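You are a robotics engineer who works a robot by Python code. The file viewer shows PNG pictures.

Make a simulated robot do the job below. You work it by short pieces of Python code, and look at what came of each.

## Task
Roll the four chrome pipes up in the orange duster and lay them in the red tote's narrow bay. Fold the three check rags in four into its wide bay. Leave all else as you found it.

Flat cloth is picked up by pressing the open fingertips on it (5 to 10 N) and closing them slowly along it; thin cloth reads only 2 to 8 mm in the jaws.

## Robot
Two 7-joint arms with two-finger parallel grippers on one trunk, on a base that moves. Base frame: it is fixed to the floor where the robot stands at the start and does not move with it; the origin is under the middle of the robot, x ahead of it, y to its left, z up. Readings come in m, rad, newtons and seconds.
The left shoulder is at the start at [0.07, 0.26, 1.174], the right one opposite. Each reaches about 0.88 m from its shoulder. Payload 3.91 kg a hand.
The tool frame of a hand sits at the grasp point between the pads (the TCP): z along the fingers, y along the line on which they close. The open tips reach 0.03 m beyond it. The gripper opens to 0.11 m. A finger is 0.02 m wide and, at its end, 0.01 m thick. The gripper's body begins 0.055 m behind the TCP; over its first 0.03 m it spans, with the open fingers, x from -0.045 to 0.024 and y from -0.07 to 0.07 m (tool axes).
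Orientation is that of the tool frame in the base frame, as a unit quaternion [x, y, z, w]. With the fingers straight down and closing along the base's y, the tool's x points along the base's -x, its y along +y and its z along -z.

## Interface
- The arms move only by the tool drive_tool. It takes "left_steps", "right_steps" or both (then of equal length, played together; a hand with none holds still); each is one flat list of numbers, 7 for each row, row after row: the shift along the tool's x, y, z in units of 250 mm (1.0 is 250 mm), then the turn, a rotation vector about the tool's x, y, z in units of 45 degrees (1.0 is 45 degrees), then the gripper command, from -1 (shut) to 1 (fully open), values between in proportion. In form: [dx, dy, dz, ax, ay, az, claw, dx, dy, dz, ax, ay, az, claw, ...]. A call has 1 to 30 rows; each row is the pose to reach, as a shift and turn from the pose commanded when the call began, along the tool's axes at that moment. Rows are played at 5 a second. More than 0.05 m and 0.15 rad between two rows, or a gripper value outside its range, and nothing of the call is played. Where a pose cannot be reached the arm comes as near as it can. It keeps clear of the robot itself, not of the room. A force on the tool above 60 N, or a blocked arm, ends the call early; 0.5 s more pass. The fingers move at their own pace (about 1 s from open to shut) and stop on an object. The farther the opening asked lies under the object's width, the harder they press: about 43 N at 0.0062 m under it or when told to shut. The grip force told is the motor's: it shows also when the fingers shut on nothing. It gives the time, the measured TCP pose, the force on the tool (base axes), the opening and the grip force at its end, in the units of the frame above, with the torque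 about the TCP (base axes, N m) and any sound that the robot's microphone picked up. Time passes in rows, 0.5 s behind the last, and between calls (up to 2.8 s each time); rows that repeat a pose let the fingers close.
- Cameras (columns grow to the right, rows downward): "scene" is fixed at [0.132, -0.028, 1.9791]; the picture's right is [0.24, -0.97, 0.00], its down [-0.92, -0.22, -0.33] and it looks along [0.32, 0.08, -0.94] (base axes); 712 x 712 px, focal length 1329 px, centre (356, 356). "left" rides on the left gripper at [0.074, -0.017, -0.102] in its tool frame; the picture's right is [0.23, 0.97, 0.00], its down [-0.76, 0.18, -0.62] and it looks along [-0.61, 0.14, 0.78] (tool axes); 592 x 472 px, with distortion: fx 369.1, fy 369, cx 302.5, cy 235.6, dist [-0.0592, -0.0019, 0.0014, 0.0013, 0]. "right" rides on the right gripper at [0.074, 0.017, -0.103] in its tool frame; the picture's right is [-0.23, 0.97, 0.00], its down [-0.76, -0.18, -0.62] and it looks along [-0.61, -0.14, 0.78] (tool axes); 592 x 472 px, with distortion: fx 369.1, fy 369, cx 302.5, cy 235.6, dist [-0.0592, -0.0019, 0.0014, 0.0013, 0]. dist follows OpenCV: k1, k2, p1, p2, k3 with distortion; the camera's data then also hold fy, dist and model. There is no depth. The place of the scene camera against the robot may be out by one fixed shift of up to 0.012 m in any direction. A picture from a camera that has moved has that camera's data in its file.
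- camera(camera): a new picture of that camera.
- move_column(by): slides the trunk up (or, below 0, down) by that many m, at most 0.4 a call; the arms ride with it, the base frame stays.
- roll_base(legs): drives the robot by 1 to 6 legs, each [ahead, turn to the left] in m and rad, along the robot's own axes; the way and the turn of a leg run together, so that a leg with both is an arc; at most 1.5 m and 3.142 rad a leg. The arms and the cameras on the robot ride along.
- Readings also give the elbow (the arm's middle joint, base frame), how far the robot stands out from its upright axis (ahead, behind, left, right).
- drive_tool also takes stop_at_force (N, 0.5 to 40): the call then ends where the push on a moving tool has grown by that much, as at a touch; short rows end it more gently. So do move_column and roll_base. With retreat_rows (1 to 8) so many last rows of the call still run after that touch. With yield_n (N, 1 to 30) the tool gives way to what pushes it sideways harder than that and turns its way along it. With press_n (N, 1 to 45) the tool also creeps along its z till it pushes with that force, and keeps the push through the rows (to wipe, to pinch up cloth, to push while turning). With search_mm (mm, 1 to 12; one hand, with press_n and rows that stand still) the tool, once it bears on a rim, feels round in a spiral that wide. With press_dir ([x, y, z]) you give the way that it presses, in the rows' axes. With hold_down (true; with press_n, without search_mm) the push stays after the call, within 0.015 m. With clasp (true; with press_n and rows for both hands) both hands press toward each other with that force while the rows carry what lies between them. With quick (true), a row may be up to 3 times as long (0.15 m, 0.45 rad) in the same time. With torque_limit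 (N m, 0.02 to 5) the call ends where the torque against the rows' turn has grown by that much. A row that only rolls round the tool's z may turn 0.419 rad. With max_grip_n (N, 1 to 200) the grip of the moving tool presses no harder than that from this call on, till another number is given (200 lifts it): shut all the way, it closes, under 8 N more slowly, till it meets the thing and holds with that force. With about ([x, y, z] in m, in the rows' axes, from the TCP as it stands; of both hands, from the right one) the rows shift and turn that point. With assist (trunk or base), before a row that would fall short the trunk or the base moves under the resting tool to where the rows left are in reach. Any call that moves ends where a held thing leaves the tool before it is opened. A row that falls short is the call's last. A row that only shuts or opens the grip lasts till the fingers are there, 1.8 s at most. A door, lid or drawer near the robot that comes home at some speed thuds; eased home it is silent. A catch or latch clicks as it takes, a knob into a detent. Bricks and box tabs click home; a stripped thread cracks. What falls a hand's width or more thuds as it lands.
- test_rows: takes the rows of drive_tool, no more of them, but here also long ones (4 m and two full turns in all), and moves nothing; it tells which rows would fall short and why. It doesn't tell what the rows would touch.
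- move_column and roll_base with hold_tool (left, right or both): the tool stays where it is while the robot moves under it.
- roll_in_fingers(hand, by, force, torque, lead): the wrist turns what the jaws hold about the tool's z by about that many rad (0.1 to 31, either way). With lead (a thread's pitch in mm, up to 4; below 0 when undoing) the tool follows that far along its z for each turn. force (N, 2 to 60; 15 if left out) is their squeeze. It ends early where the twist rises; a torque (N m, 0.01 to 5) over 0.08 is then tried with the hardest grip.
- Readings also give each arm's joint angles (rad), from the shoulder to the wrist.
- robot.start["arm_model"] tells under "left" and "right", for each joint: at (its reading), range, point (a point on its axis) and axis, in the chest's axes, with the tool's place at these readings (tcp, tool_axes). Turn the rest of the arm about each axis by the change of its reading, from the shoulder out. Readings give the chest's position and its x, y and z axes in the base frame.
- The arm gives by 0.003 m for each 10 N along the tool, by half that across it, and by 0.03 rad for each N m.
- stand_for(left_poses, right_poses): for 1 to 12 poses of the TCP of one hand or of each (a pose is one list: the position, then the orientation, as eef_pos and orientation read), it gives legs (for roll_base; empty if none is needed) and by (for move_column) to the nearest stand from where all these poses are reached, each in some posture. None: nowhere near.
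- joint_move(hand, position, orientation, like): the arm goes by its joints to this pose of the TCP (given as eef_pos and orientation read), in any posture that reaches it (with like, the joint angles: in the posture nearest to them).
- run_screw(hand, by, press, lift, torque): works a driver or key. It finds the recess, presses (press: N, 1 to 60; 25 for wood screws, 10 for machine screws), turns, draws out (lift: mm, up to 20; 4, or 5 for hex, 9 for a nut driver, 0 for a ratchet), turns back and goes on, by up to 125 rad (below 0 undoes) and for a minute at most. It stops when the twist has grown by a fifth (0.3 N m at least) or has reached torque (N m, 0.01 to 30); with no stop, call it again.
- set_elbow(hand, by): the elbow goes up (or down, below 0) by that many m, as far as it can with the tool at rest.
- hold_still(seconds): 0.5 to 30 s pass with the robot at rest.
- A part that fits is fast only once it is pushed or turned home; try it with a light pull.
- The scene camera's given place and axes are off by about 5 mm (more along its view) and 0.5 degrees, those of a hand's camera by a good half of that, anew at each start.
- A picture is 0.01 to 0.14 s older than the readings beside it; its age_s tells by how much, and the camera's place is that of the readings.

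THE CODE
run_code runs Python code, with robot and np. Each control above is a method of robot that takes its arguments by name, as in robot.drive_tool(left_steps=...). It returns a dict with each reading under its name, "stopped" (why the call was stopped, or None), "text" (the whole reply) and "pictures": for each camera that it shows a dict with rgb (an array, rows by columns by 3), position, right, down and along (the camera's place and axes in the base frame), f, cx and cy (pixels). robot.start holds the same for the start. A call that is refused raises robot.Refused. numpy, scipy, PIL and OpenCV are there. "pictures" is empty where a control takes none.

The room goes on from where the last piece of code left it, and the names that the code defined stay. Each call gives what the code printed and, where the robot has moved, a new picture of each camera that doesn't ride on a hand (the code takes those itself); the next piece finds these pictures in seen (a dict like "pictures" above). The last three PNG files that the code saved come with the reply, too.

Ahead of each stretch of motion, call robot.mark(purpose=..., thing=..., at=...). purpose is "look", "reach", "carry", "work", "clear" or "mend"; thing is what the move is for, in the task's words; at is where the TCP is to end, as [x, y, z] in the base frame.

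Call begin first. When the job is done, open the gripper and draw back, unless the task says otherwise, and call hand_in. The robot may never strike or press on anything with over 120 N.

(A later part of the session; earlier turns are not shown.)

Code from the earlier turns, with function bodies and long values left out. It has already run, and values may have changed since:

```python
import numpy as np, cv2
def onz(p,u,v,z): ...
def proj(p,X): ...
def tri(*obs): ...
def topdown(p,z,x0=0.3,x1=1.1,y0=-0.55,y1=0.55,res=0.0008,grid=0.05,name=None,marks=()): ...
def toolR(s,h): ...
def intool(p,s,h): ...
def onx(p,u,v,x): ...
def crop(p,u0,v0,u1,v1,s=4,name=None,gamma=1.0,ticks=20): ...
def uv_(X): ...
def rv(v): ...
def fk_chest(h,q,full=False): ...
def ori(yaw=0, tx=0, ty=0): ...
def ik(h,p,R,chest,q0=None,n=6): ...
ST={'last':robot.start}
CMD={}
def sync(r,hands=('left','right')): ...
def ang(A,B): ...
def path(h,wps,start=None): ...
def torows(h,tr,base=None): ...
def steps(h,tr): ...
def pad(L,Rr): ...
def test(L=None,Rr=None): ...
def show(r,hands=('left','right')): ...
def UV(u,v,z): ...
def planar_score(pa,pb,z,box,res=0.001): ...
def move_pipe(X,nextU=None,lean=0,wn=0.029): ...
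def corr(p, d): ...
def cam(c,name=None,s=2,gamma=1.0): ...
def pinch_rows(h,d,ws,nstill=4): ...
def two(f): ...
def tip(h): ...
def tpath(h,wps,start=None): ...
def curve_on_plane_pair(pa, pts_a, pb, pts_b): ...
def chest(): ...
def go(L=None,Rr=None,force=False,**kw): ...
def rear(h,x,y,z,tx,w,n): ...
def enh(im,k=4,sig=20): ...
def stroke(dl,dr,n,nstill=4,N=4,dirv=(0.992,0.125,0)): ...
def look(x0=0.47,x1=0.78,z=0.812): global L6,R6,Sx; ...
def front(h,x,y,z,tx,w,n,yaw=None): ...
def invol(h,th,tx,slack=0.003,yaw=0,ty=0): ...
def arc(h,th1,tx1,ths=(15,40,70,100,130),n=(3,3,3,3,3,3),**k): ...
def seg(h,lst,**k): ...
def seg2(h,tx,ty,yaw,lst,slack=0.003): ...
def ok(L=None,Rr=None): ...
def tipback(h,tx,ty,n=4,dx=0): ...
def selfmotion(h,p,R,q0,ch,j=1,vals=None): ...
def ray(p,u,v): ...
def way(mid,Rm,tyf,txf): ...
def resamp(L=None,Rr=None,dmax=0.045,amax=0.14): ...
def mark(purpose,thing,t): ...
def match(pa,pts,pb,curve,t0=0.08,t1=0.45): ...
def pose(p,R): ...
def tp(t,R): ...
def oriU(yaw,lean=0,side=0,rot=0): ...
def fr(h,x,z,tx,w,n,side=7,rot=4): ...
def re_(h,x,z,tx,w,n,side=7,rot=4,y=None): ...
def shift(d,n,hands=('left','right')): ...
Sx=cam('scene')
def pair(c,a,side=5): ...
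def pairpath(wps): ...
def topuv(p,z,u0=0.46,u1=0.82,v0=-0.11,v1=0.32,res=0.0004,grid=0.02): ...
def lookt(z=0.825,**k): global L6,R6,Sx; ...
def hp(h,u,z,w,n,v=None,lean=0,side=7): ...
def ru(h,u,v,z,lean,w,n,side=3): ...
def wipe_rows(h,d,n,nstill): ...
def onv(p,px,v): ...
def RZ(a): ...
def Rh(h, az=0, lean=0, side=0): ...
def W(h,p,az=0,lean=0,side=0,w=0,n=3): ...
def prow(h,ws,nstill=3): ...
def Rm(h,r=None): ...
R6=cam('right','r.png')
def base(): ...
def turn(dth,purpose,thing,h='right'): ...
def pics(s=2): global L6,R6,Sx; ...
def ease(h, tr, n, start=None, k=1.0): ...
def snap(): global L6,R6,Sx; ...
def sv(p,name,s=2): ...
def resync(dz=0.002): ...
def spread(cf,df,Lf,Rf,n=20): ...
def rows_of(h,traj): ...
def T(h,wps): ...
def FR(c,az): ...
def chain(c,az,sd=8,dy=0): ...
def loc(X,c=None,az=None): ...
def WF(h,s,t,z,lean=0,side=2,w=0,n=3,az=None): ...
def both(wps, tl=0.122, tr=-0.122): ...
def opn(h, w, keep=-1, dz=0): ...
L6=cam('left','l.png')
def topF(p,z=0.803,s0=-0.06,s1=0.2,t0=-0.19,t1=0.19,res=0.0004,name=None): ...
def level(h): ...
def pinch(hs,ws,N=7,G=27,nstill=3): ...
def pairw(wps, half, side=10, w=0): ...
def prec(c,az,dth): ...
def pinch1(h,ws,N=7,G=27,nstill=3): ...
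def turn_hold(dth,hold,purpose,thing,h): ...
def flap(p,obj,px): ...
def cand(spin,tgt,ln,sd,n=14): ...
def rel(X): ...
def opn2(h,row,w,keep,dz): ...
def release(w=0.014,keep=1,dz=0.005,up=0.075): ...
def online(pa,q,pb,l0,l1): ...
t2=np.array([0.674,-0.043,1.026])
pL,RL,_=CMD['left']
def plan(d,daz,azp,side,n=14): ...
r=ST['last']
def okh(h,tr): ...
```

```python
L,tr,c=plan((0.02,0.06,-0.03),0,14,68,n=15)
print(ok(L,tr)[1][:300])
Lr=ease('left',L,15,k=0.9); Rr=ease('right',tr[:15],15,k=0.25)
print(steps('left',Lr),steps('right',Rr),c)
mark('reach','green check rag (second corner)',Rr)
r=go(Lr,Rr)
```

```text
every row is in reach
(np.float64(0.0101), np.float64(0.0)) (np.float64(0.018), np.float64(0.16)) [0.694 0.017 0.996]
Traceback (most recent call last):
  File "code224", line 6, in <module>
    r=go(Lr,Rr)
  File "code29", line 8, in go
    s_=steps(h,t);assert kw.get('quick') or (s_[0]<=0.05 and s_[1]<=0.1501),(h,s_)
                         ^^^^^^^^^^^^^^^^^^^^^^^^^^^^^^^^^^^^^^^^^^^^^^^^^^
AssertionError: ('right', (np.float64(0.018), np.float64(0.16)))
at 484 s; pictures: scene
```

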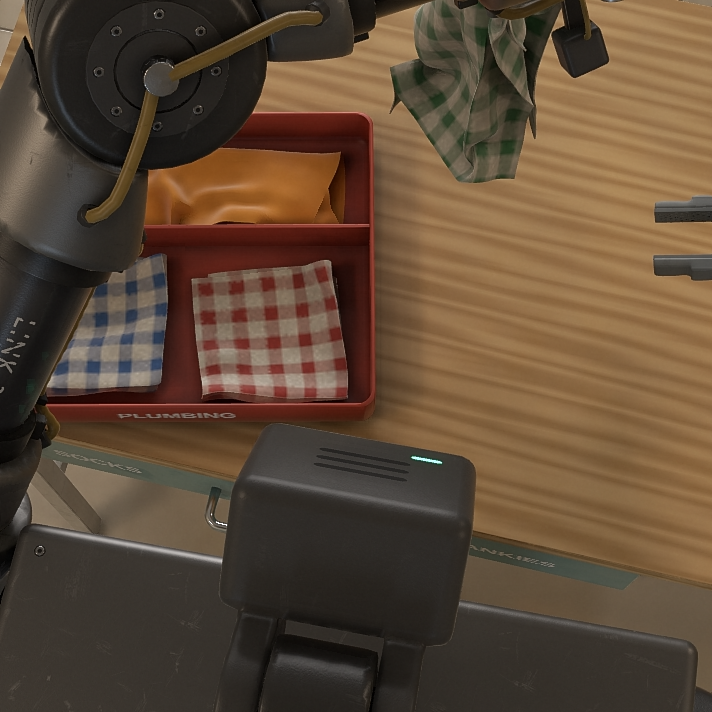

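```python
Lr=ease('left',L,14,k=0.9); Lr+= [Lr[-1]]*3; Rr=ease('right',tr[:15],17,k=0.25)
print(steps('left',Lr),steps('right',Rr),c)
mark('reach','green check rag (second corner)',Rr)
r=go(Lr,Rr)
```

```text
(np.float64(0.0107), np.float64(0.0)) (np.float64(0.0159), np.float64(0.142)) [0.694 0.017 0.996]
t 488.0 stopped: None | ["left joints allow a turn about the tool's z of: [6.283, 0.0]", "right joints allow a turn about the tool's z of: [1.396, -1.396]"]
  left [0.692 0.061 1.205] err [ 0.     0.001 -0.001] 0.002 F [-0.8, 0.2, -1.1] w 0.0023 26.1 q [2.262, -0.094, -1.948, 1.239, -1.438, 0.55, 3.009]
  right [ 0.629 -0.005  1.043] err [ 0.001  0.001 -0.002] 0.007 F [-0.6, 0.0, 0.4] w 0.0268 0.1 q [1.04, 0.342, -1.368, 2.293, -0.185, -1.777, 1.491]
at 488 s; pictures: scene
```

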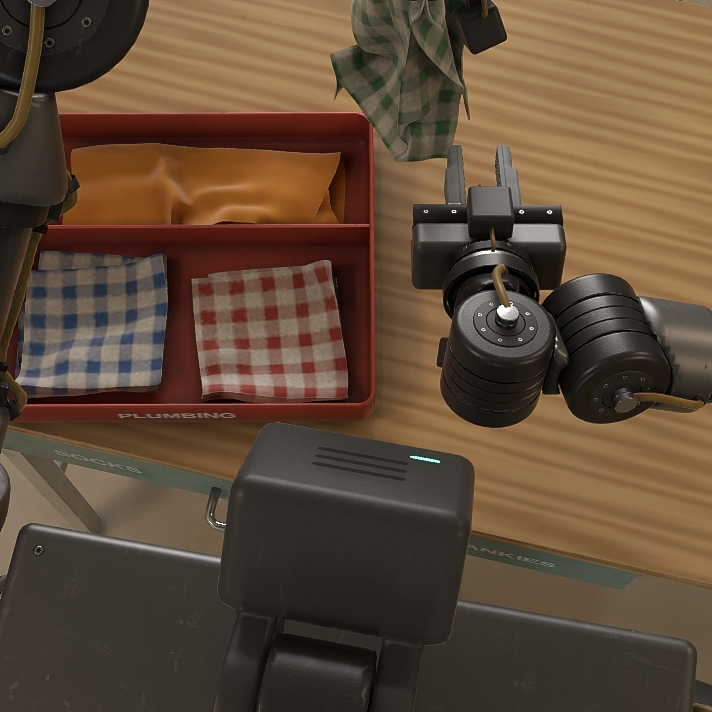

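```python
snap()
crop(R6,150,0,450,260,4,'a.png',0.7); crop(Sx,320,0,540,200,5,'b.png',0.7); crop(L6,170,0,390,240,4,'c.png',0.7)
print(proj(R6,np.array([c])),proj(Sx,np.array([c])),proj(L6,np.array([c])))
```

```text
[[304.744  95.041]] [[463.899 120.68 ]] [[242.253 -33.916]]
at 488 s; pictures: a.png, b.png, c.png
```

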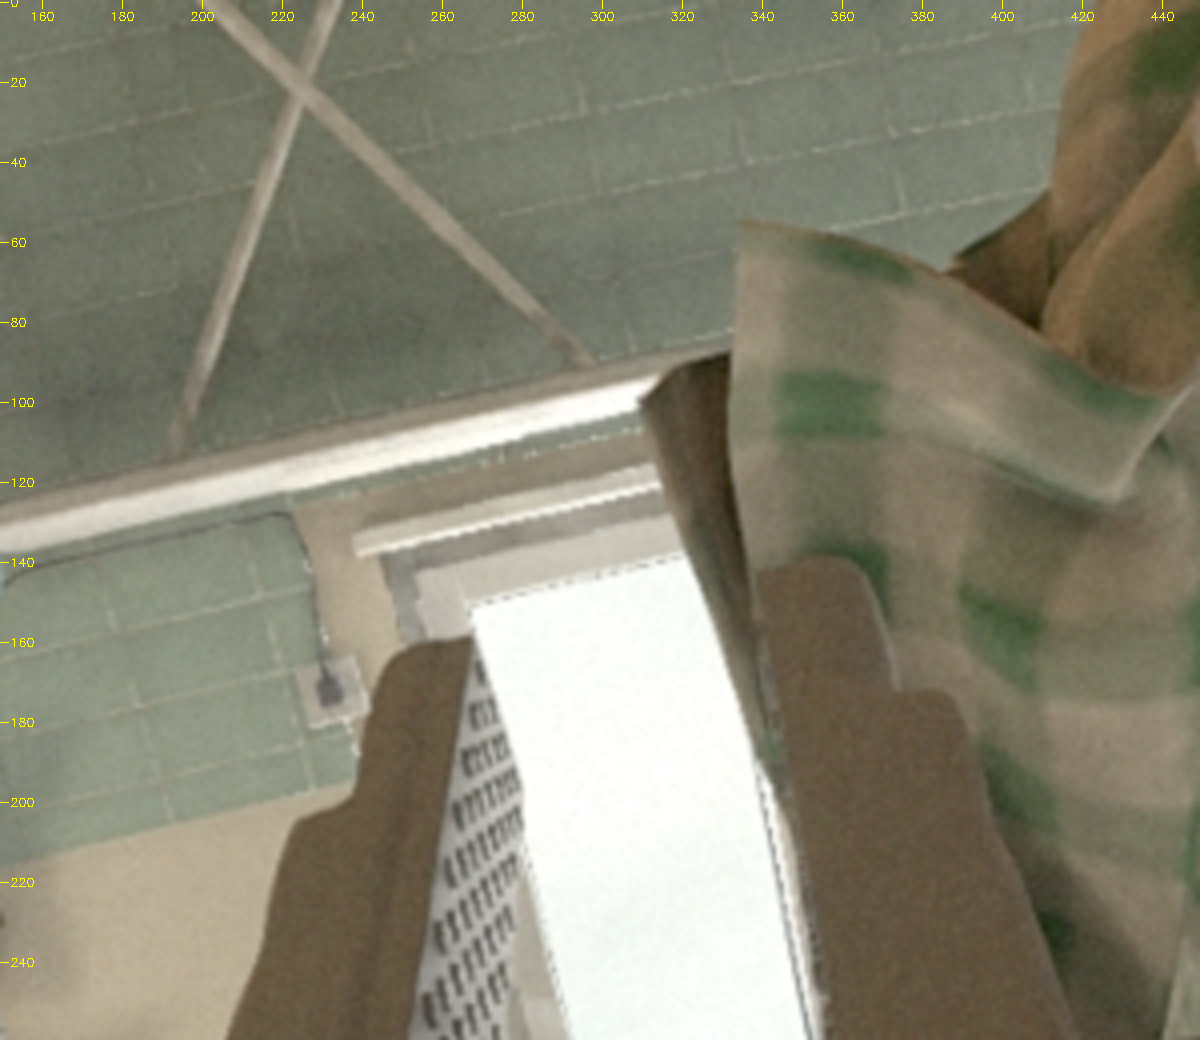

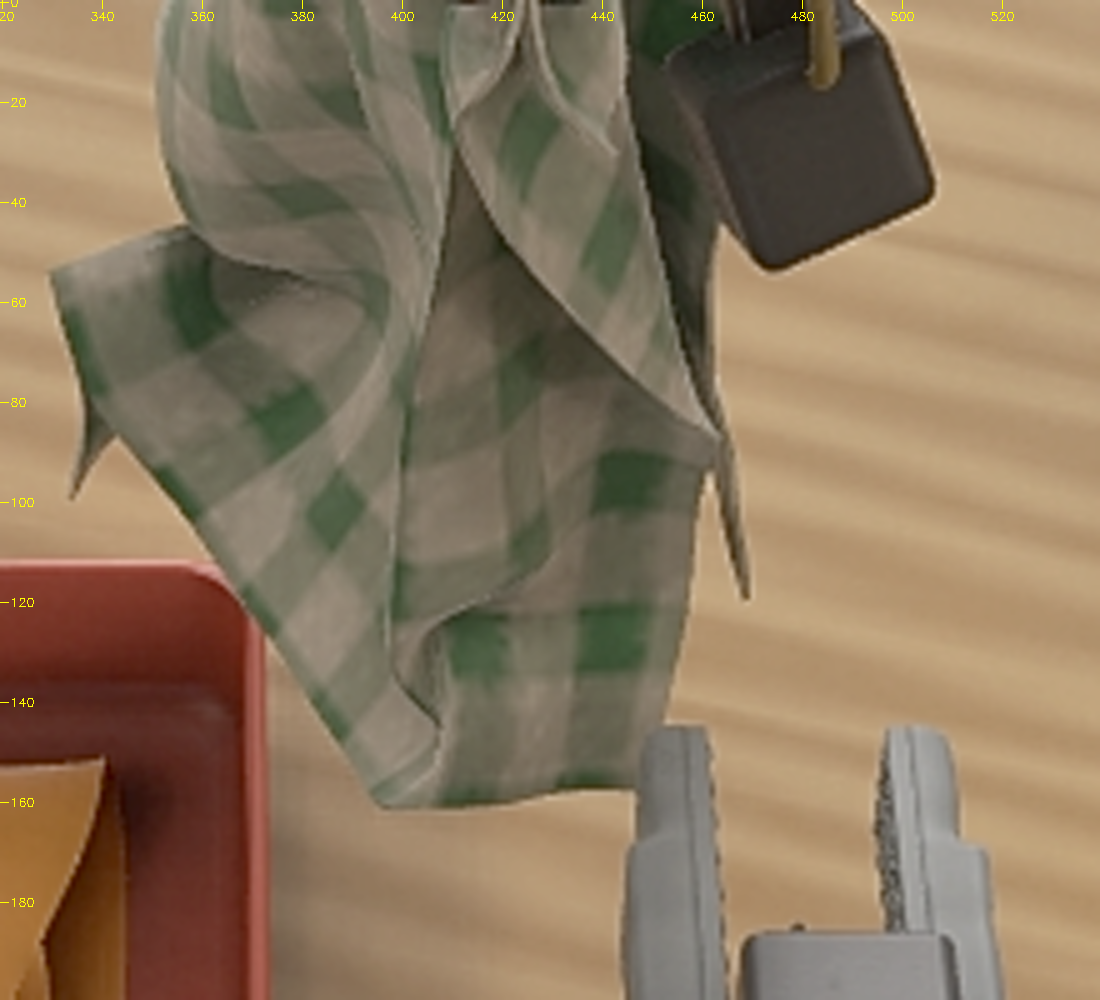

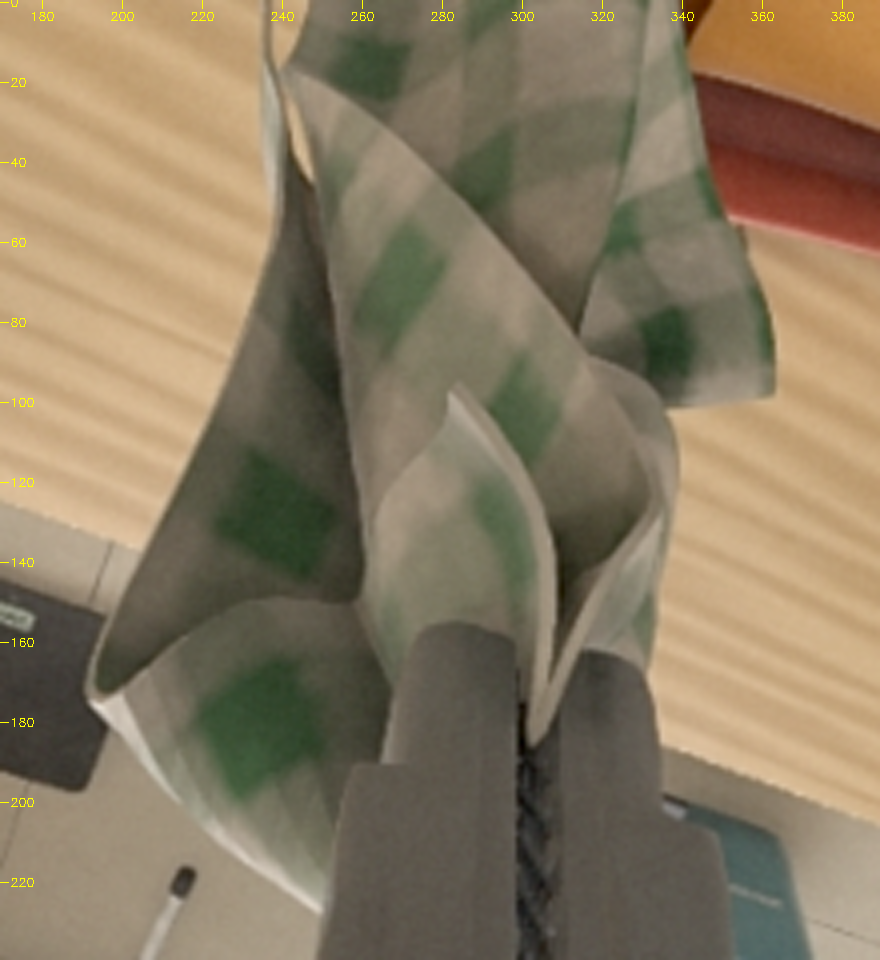

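```python
X,e=tri((R6,309.5,99.5),(Sx,469,120)); print(X,e)
Rr_=Rm('right'); pr=np.array(ST['last']['right_eef_pos'])
tl=lambda P:(Rr_.T@(np.array(P)-pr)).round(4)
print('t2 tool',tl(X))
# hand-camera only: take the point on the hand camera's ray
o,d=ray(R6,309.5,99.5); Xh=o+d*((X-o)@d); print(Xh,tl(Xh))
cc=np.array([0.645,-0.035,1.011])+[0.02,0.06,-0.03]; o,d=ray(R6,333.5,54.5); Xc=o+d*((cc-o)@d); print('c',Xc,tl(Xc))
for q in ((465.5,100),(462.5,80),(461.5,60)):
    Y=online(Sx,q,R6,(309.5,99.5),(330,160)); print('edge4',Y,tl(Y[0]))
print('f3',tri((Sx,463.5,87),(L6,240,17)), proj(R6,np.array([[0.715,0.026,1.01]])))
# finger tips in the two pictures
for s in (-1,1):
    P=pr+Rr_@[0.01,s*0.0134,0.03]; P2=pr+Rr_@[-0.01,s*0.0134,0.03]; print(s,P.round(3),proj(R6,np.array([P,P2])).round(1),proj(Sx,np.array([P2])).round(1))
```

```text
[0.693 0.016 0.999] [0.0029, 0.0029]
t2 tool [0.016 0.005 0.079]
[0.693 0.019 0.999] [0.016 0.008 0.079]
c [0.665 0.027 0.985] [0.037 0.022 0.061]
edge4 (array([0.737, 0.022, 0.957]), array([[287.,  34.]])) [0.038 0.    0.135]
edge4 (array([0.728, 0.026, 1.002]), array([[313., 110.]])) [-0.001  0.007  0.111]
edge4 (array([0.736, 0.03 , 1.02 ]), array([[323., 139.]])) [-0.021  0.009  0.112]
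f3 (array([0.728, 0.026, 0.992]), [0.0018, 0.0018]) [[319.946 122.379]]
-1 [ 0.656 -0.012  1.022] [[262.6 166. ]
 [276.1 206.5]] [[493.8 133. ]]
1 [0.649 0.014 1.022] [[328.7 151.9]
 [337.5 194.4]] [[460.1 132.9]]
at 488 s; pictures: none, as the robot has not moved
```

```python
p,R,w=CMD['right']
tr=ease('right',[(p+R@[0.002,-0.0005,0.071],R,w)],6,k=0.6)
mark('reach','green check rag (second corner)',tr)
r=go(None,tr)
snap(); crop(R6,150,0,450,260,4,'a.png',0.7); crop(Sx,320,0,540,200,5,'b.png',0.7); crop(L6,170,0,390,240,4,'c.png',0.7)
```

```text
t 489.7 stopped: None | ["right joints allow a turn about the tool's z of: [2.269, -5.236]"]
  right [0.692 0.01  1.014] err [ 0.     0.    -0.002] 0.007 F [-0.6, 0.0, 0.1] w 0.0268 0.1 q [1.119, 0.351, -1.44, 2.065, -0.244, -1.55, 1.628]
at 491 s; pictures: scene, a.png, b.png, c.png
```

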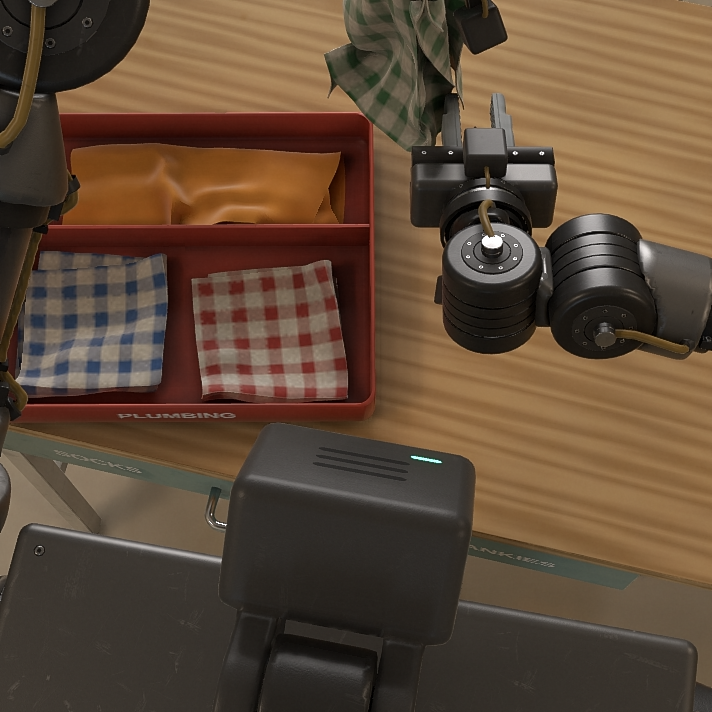

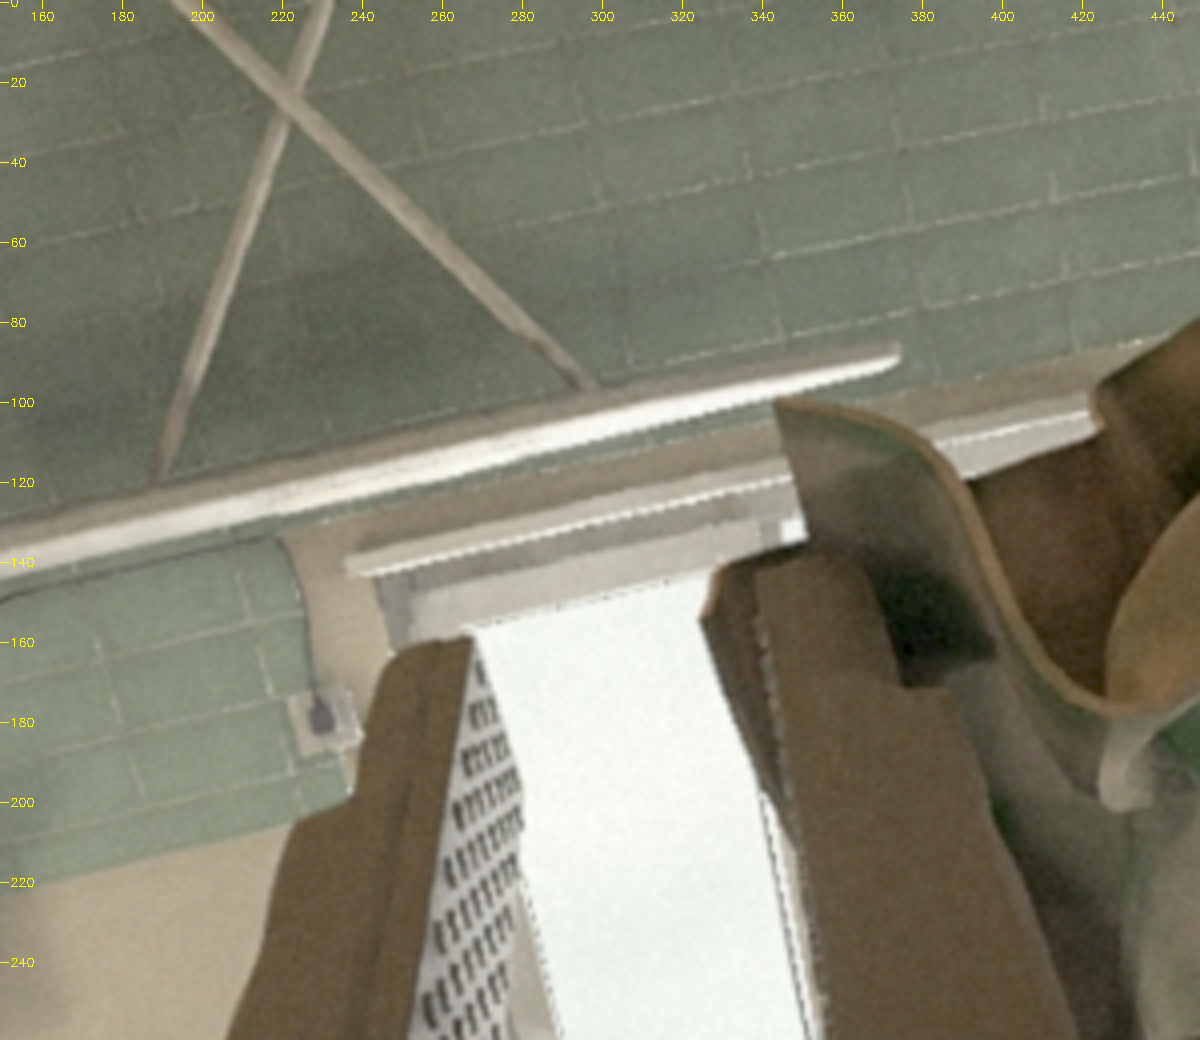

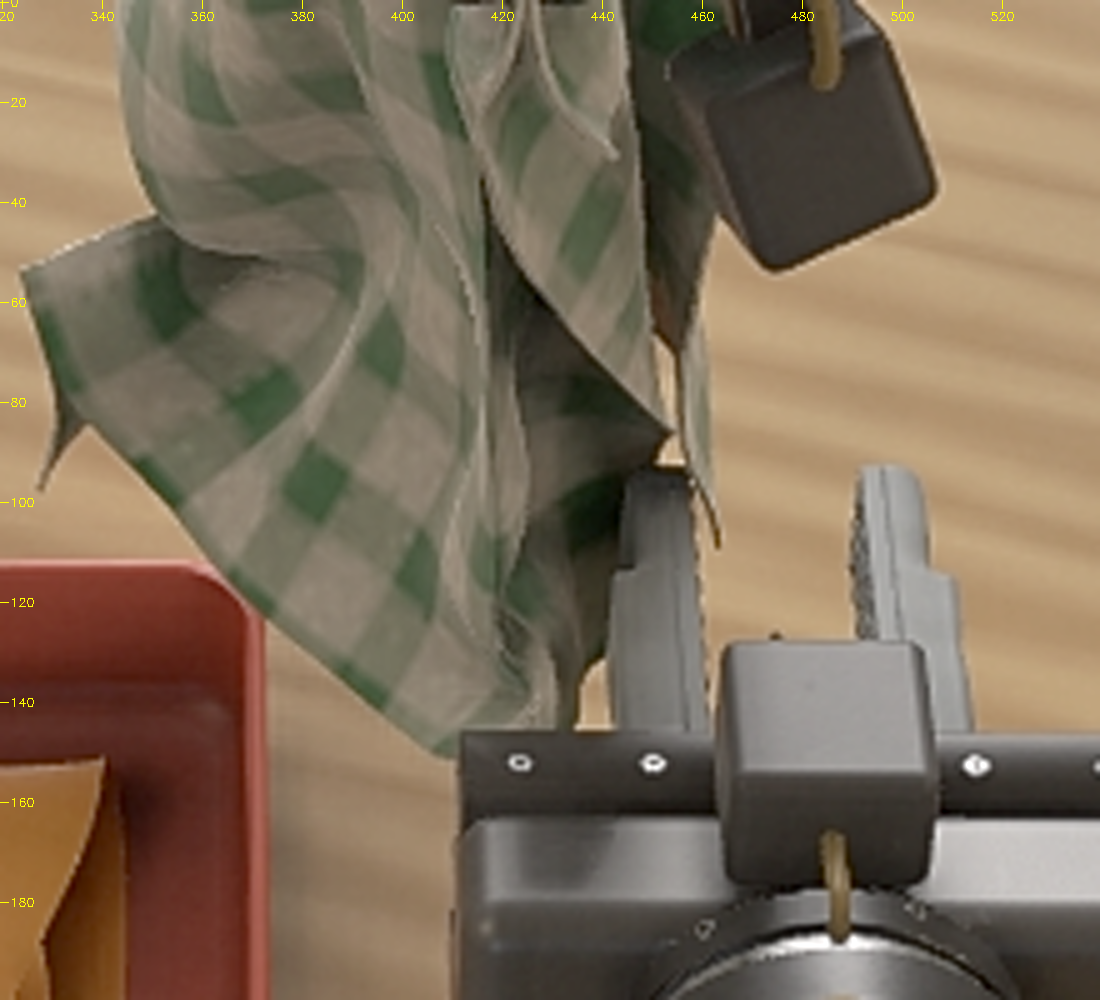

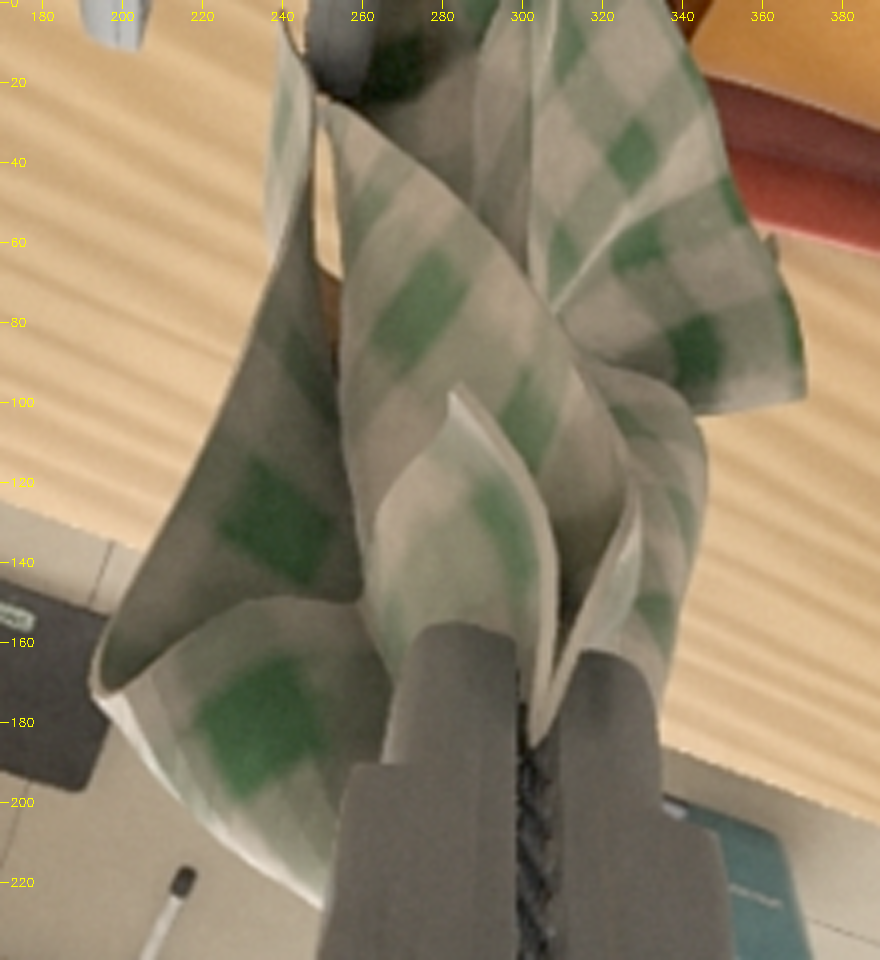

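```python
Rr_=Rm('right'); pr=np.array(ST['last']['right_eef_pos'])
X,e=tri((R6,324.5,154),(Sx,463.3,109)); print(X,e,tl(X))
for s in (-1,1):
    P2=pr+Rr_@[-0.01,s*0.0134,0.03]; print(s,proj(Sx,np.array([P2])).round(1),proj(L6,np.array([P2])).round(1))
print(proj(L6,np.array([X])))
print('edge4',[ (q,tl(online(L6,q,R6,(324.5,154),(338,190))[0])) for q in ((241,5),(245,13),(247,20))])
```

```text
[0.706 0.023 0.994] [0.0027, 0.0027] [0.013 0.009 0.023]
-1 [[488.5  81.3]] [[205.9  10.3]]
1 [[456.3  81.2]] [[244.4  19.5]]
[[244.305 -14.529]]
edge4 [((241, 5), array([0.024, 0.007, 0.051])), ((245, 13), array([-0.001,  0.013,  0.033])), ((247, 20), array([-0.016,  0.016,  0.024]))]
at 491 s; pictures: none, as the robot has not moved
```

```python
p,R,w=CMD['right']
tr=[(p+R@np.array(d),R,w) for d in ((0.001,0.001,-0.007),(0.002,0.004,-0.013),(0.003,0.008,-0.012),(0.003,0.0085,-0.004),(0.003,0.0085,0.003))]
mark('reach','green check rag (second corner)',tr)
r=go(None,tr)
snap(); crop(R6,150,0,450,260,4,'a.png',0.7); crop(Sx,320,0,540,200,5,'b.png',0.7); crop(L6,170,0,390,240,4,'c.png',0.7)
```

```text
t 491.9 stopped: None | ["right joints allow a turn about the tool's z of: [2.269, -5.236]"]
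  right [0.692 0.019 1.01 ] err [ 0.001  0.    -0.002] 0.005 F [-0.7, -0.4, 0.3] w 0.0268 0.0 q [1.136, 0.326, -1.471, 2.042, -0.248, -1.552, 1.662]
at 493 s; pictures: scene, a.png, b.png, c.png
```

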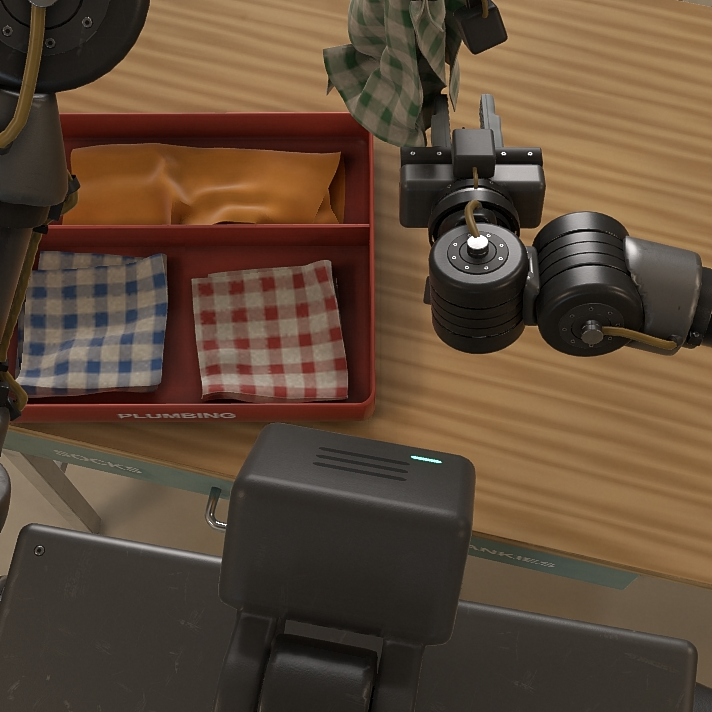

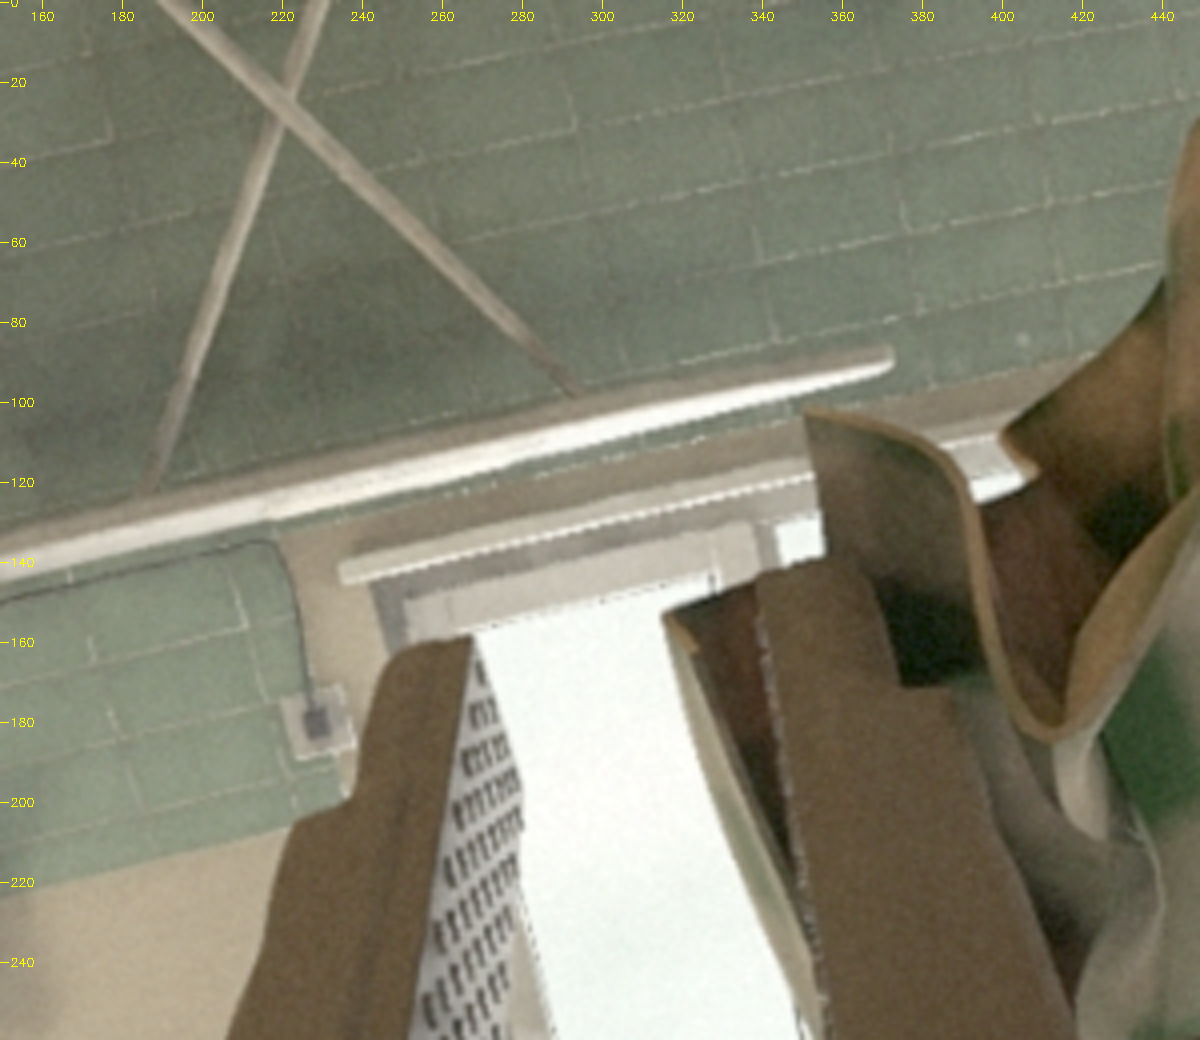

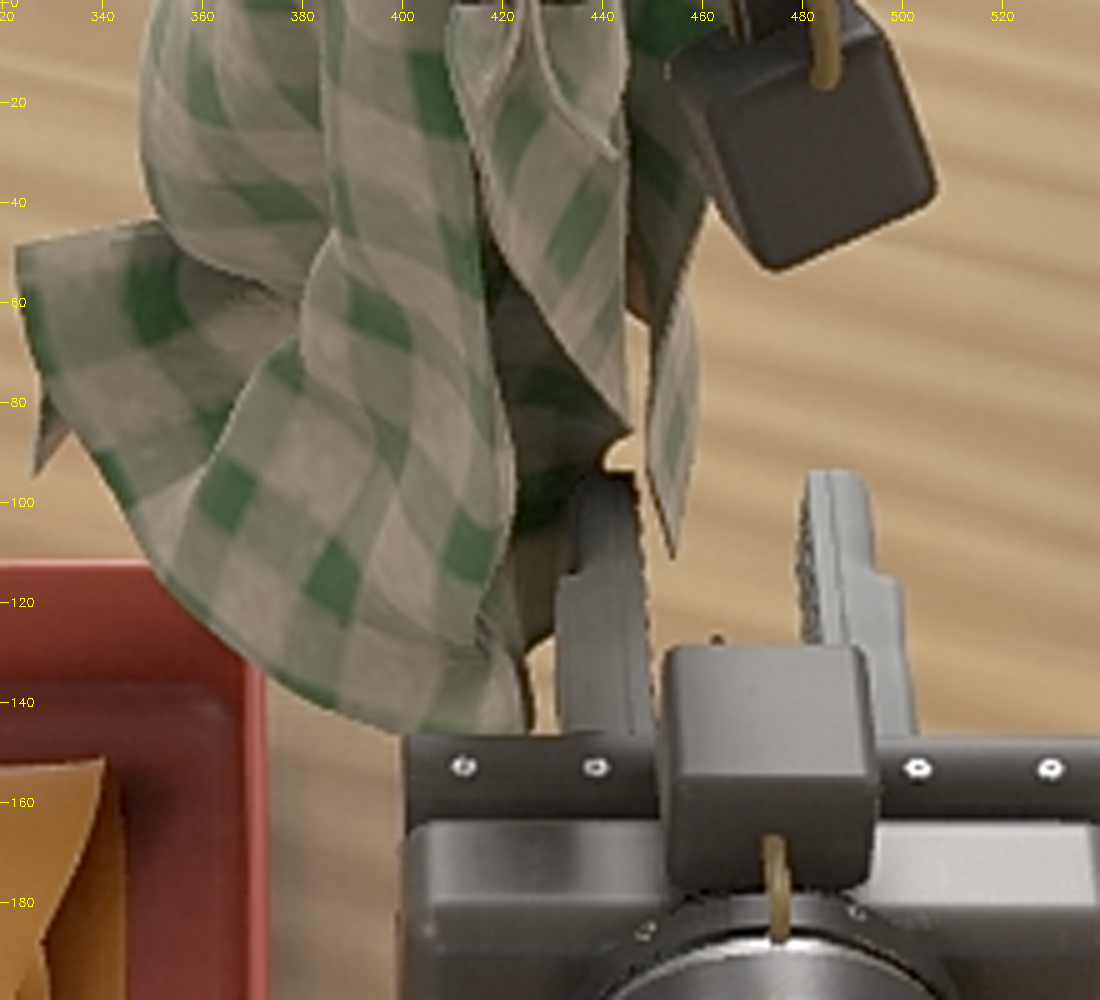

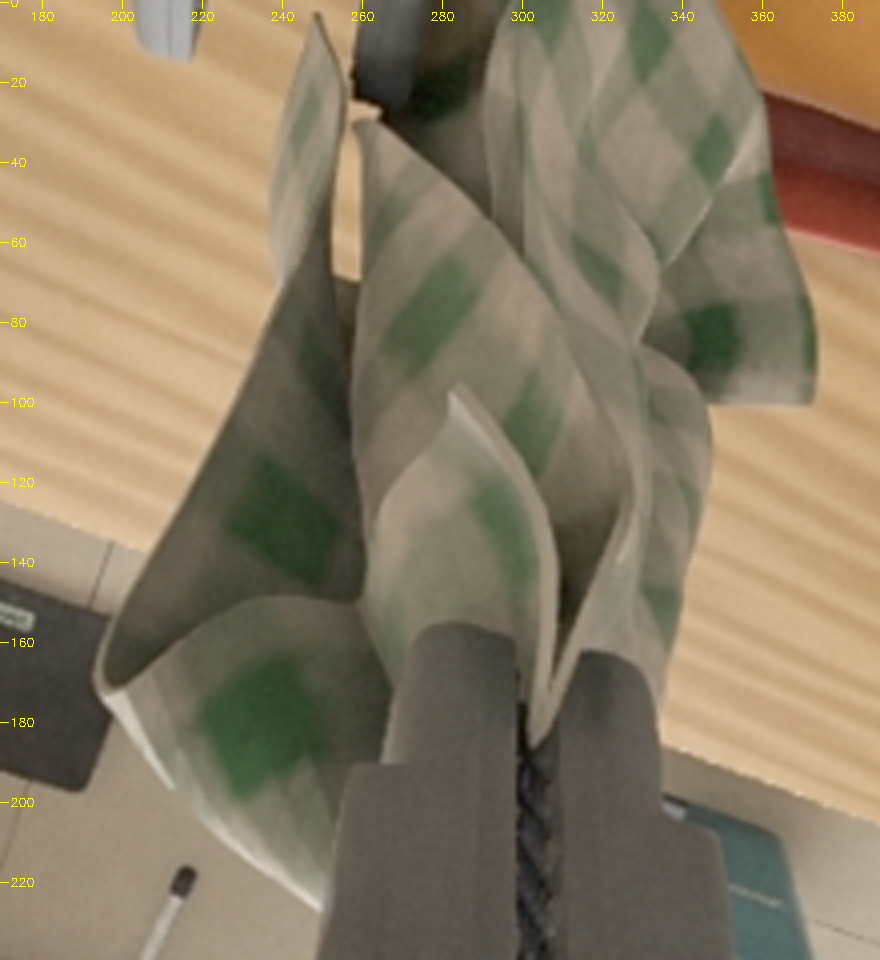

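```python
Rr_=Rm('right'); pr=np.array(ST['last']['right_eef_pos'])
X,e=tri((R6,323,162),(Sx,454,111),(L6,248.5,3)); print(X,e,tl(X))
X,e=tri((R6,323,162),(L6,248.5,3)); print(X,e,tl(X))
for s in (-1,1):
    P2=pr+Rr_@[-0.01,s*0.0134,0.03];P=pr+Rr_@[0.01,s*0.0134,0.03]; print(s,proj(Sx,np.array([P2,P])).round(1),proj(L6,np.array([P2,P])).round(1),proj(R6,np.array([P])).round(1))
X,e=tri((R6,315.5,153),(L6,237,50)); print('fold',X,e,tl(X))
```

```text
[0.71  0.03  0.992] [0.0036, 0.0061, 0.0057] [0.009 0.007 0.025]
[0.715 0.032 0.994] [0.0026, 0.0026] [0.006 0.008 0.029]
-1 [[477.5  81.5]
 [475.9 100.9]] [[219.   14.3]
 [223.8  -6.3]] [[263.  165.4]]
1 [[445.5  81.5]
 [444.3 100.8]] [[256.5  23.3]
 [260.3   2.7]] [[329.  151.2]]
fold [0.752 0.037 0.992] [0.0022, 0.0022] [-0.006  0.003  0.065]
at 493 s; pictures: none, as the robot has not moved
```

```python
p,R,w=CMD['right']
tr=[(p+R@np.array(d),R,w) for d in ((-0.002,0.003,0.0),(-0.004,0.005,0.005),(-0.005,0.0055,0.013),(-0.005,0.0055,0.021))]
mark('reach','green check rag (second corner)',tr)
r=go(None,tr)
snap(); crop(R6,150,0,450,260,4,'a.png',0.7); crop(Sx,320,0,540,200,5,'b.png',0.7); crop(L6,170,0,390,240,4,'c.png',0.7)
```

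```text
t 494.5 stopped: None | ["right joints allow a turn about the tool's z of: [2.618, -5.585]"]
  right [0.711 0.029 1.007] err [ 0.     0.    -0.003] 0.007 F [-0.5, -0.2, 0.4] w 0.0239 0.2 q [1.159, 0.304, -1.485, 1.962, -0.239, -1.494, 1.669]
at 496 s; pictures: scene, a.png, b.png, c.png
```

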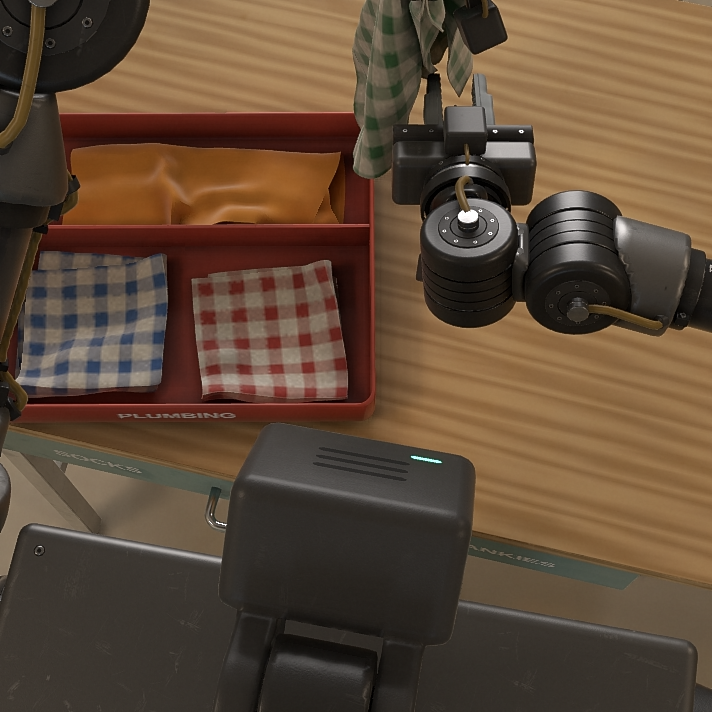

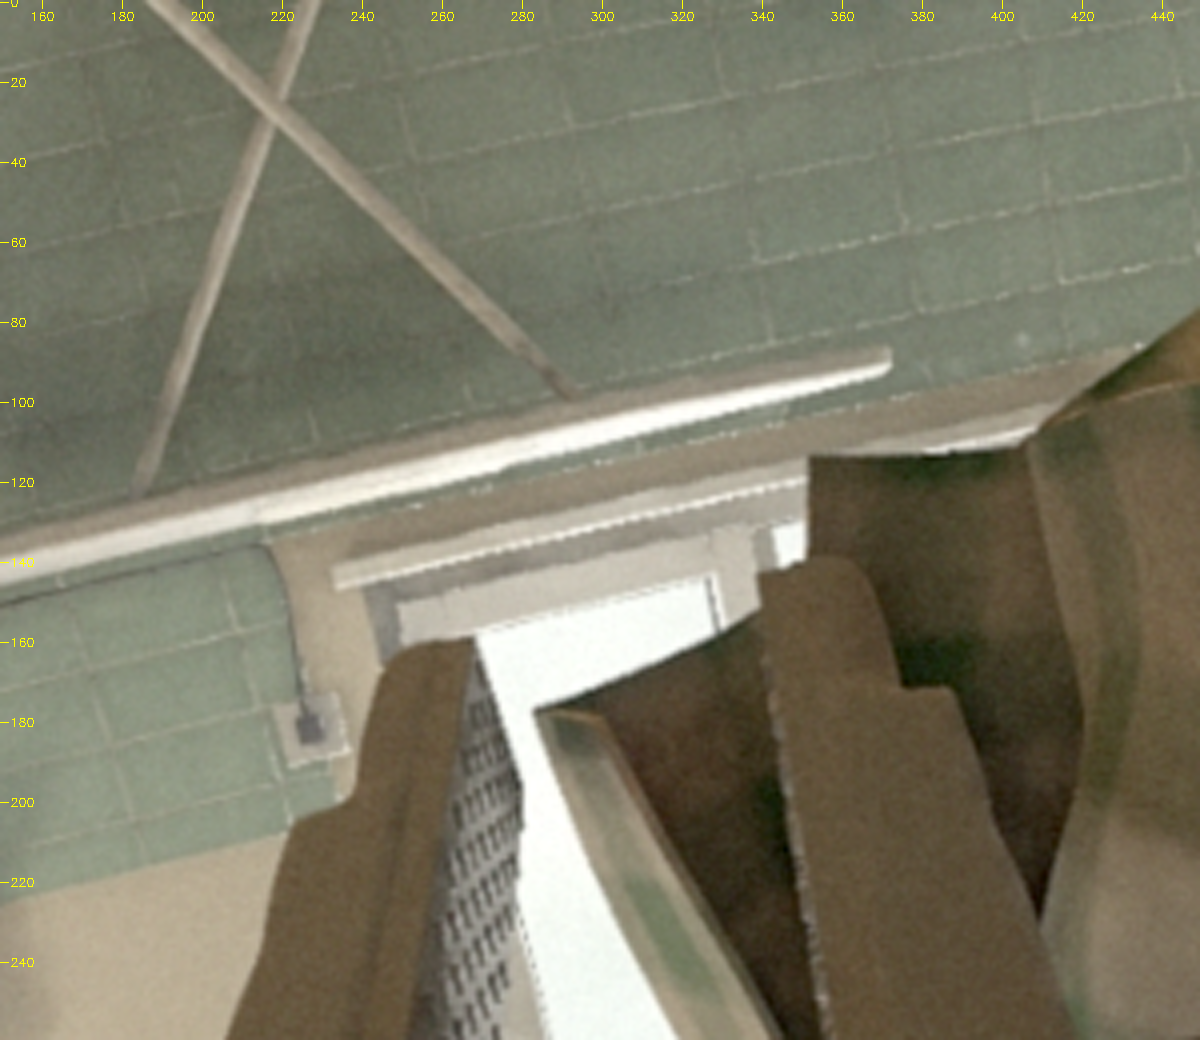

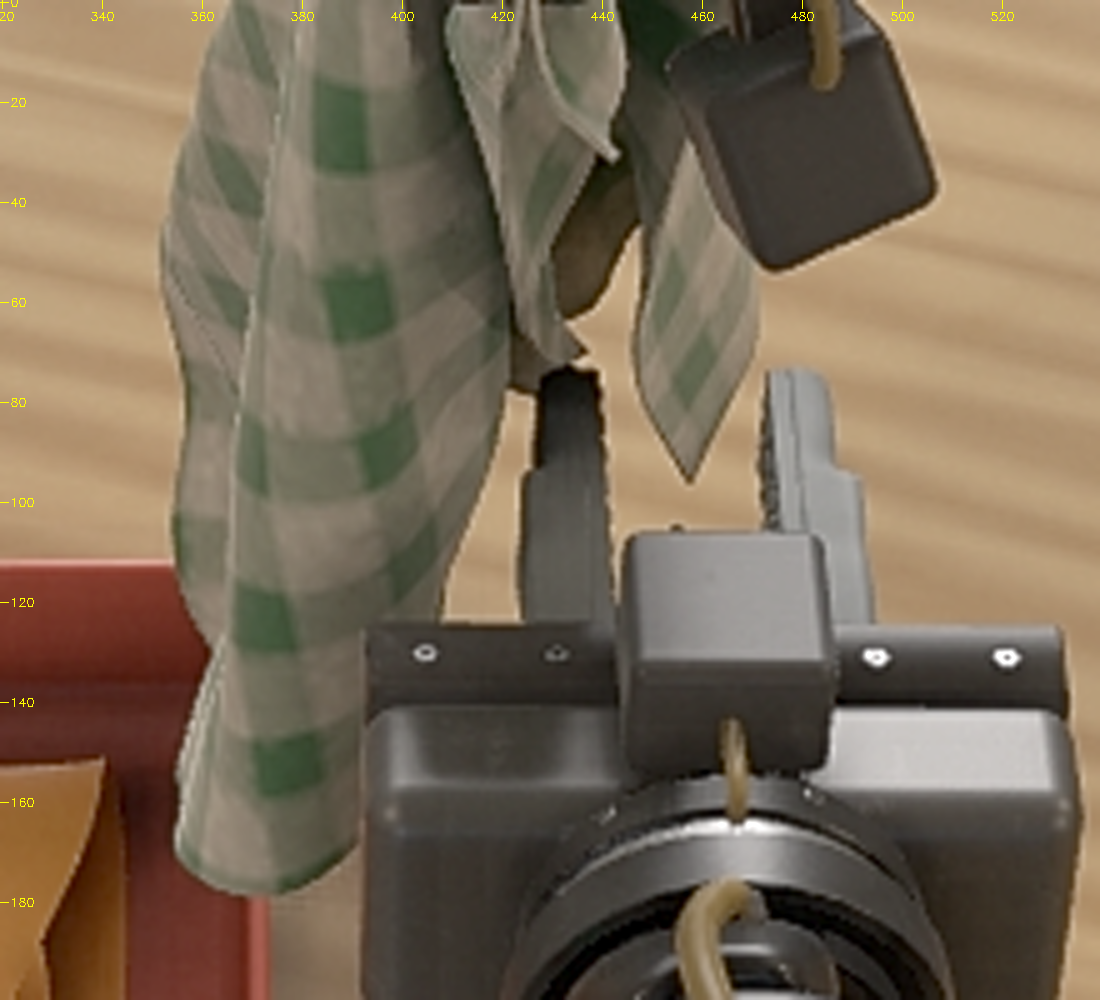

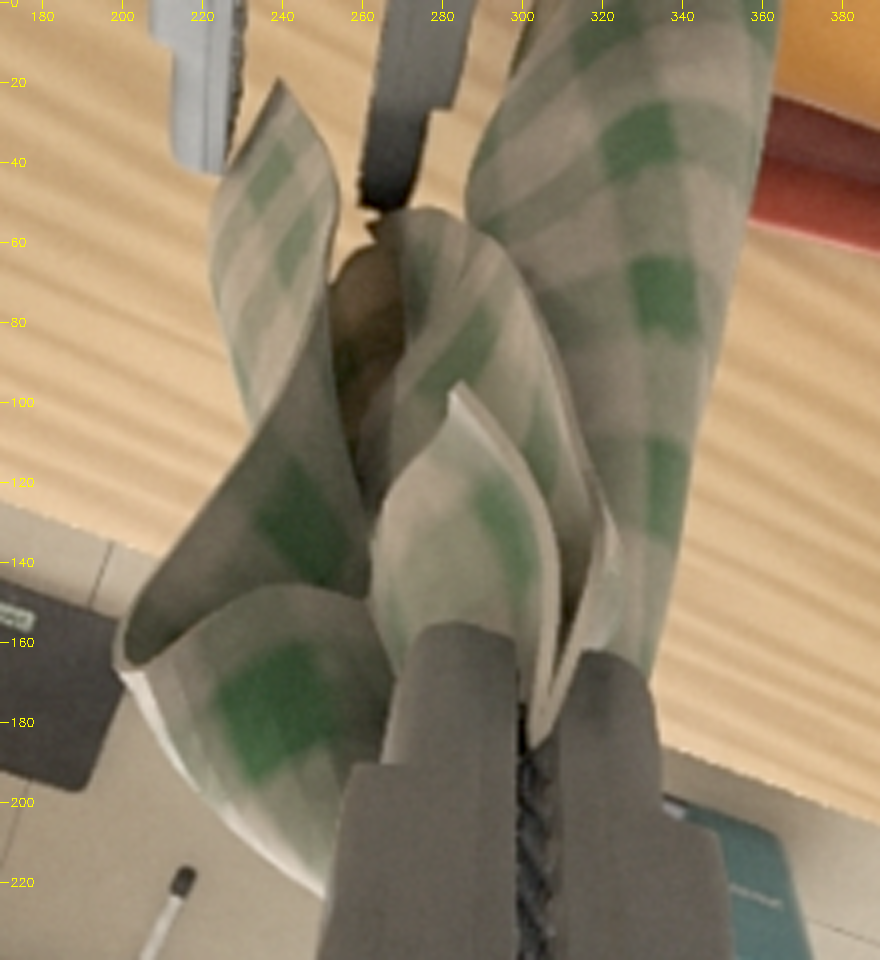

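```python
Rr_=Rm('right'); pr=np.array(ST['last']['right_eef_pos'])
X,e=tri((R6,300,178),(Sx,456,84)); print(X,e,tl(X))
X,e=tri((R6,300,178),(L6,239,19)); print(X,e,tl(X))
X,e=tri((R6,283,177),(Sx,469.5,51)); print('fold',X,e,tl(X))
X,e=tri((R6,283,177),(L6,222,58)); print('fold',X,e,tl(X))
print('edge',[tl(online(L6,q,R6,(300,178),(344,258))[0]) for q in ((246,29),(251,38),(254,48))])
```

```text
[0.728 0.033 0.993] [0.0016, 0.0016] [ 0.006 -0.001  0.021]
[0.728 0.031 0.993] [0.0034, 0.0034] [ 0.006 -0.003  0.021]
fold [0.762 0.029 0.995] [0.0019, 0.0019] [-0.008 -0.013  0.05 ]
fold [0.763 0.028 0.995] [0.0023, 0.0023] [-0.008 -0.013  0.051]
edge [array([0.003, 0.   , 0.026]), array([-0.011,  0.005,  0.018]), array([-0.023,  0.009,  0.014])]
at 496 s; pictures: none, as the robot has not moved
```

```python
p,R,w=CMD['right']
g=p+R@np.array([-0.006,-0.002,0.012])
tr=[(p+(g-p)*0.5,R,w),(g,R,w),(g,R,0.018),(g,R,0.008),(g,R,0.0),(g,R,0.0)]
mark('reach','green check rag (second corner)',tr)
r=go(None,tr,max_grip_n=27)
snap(); crop(R6,150,0,450,260,4,'a.png',0.7); crop(Sx,320,0,540,200,5,'b.png',0.7); crop(L6,170,0,390,240,4,'c.png',0.7)
```

```text
t 500.8 stopped: None | ["right joints allow a turn about the tool's z of: [3.491, -6.283]"]
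  right [0.725 0.03  1.008] err [ 0.     0.    -0.002] 0.009 F [-0.7, 0.5, 0.1] w 0.002 25.7 q [1.154, 0.3, -1.457, 1.92, -0.243, -1.456, 1.646]
at 501 s; pictures: scene, a.png, b.png, c.png
```

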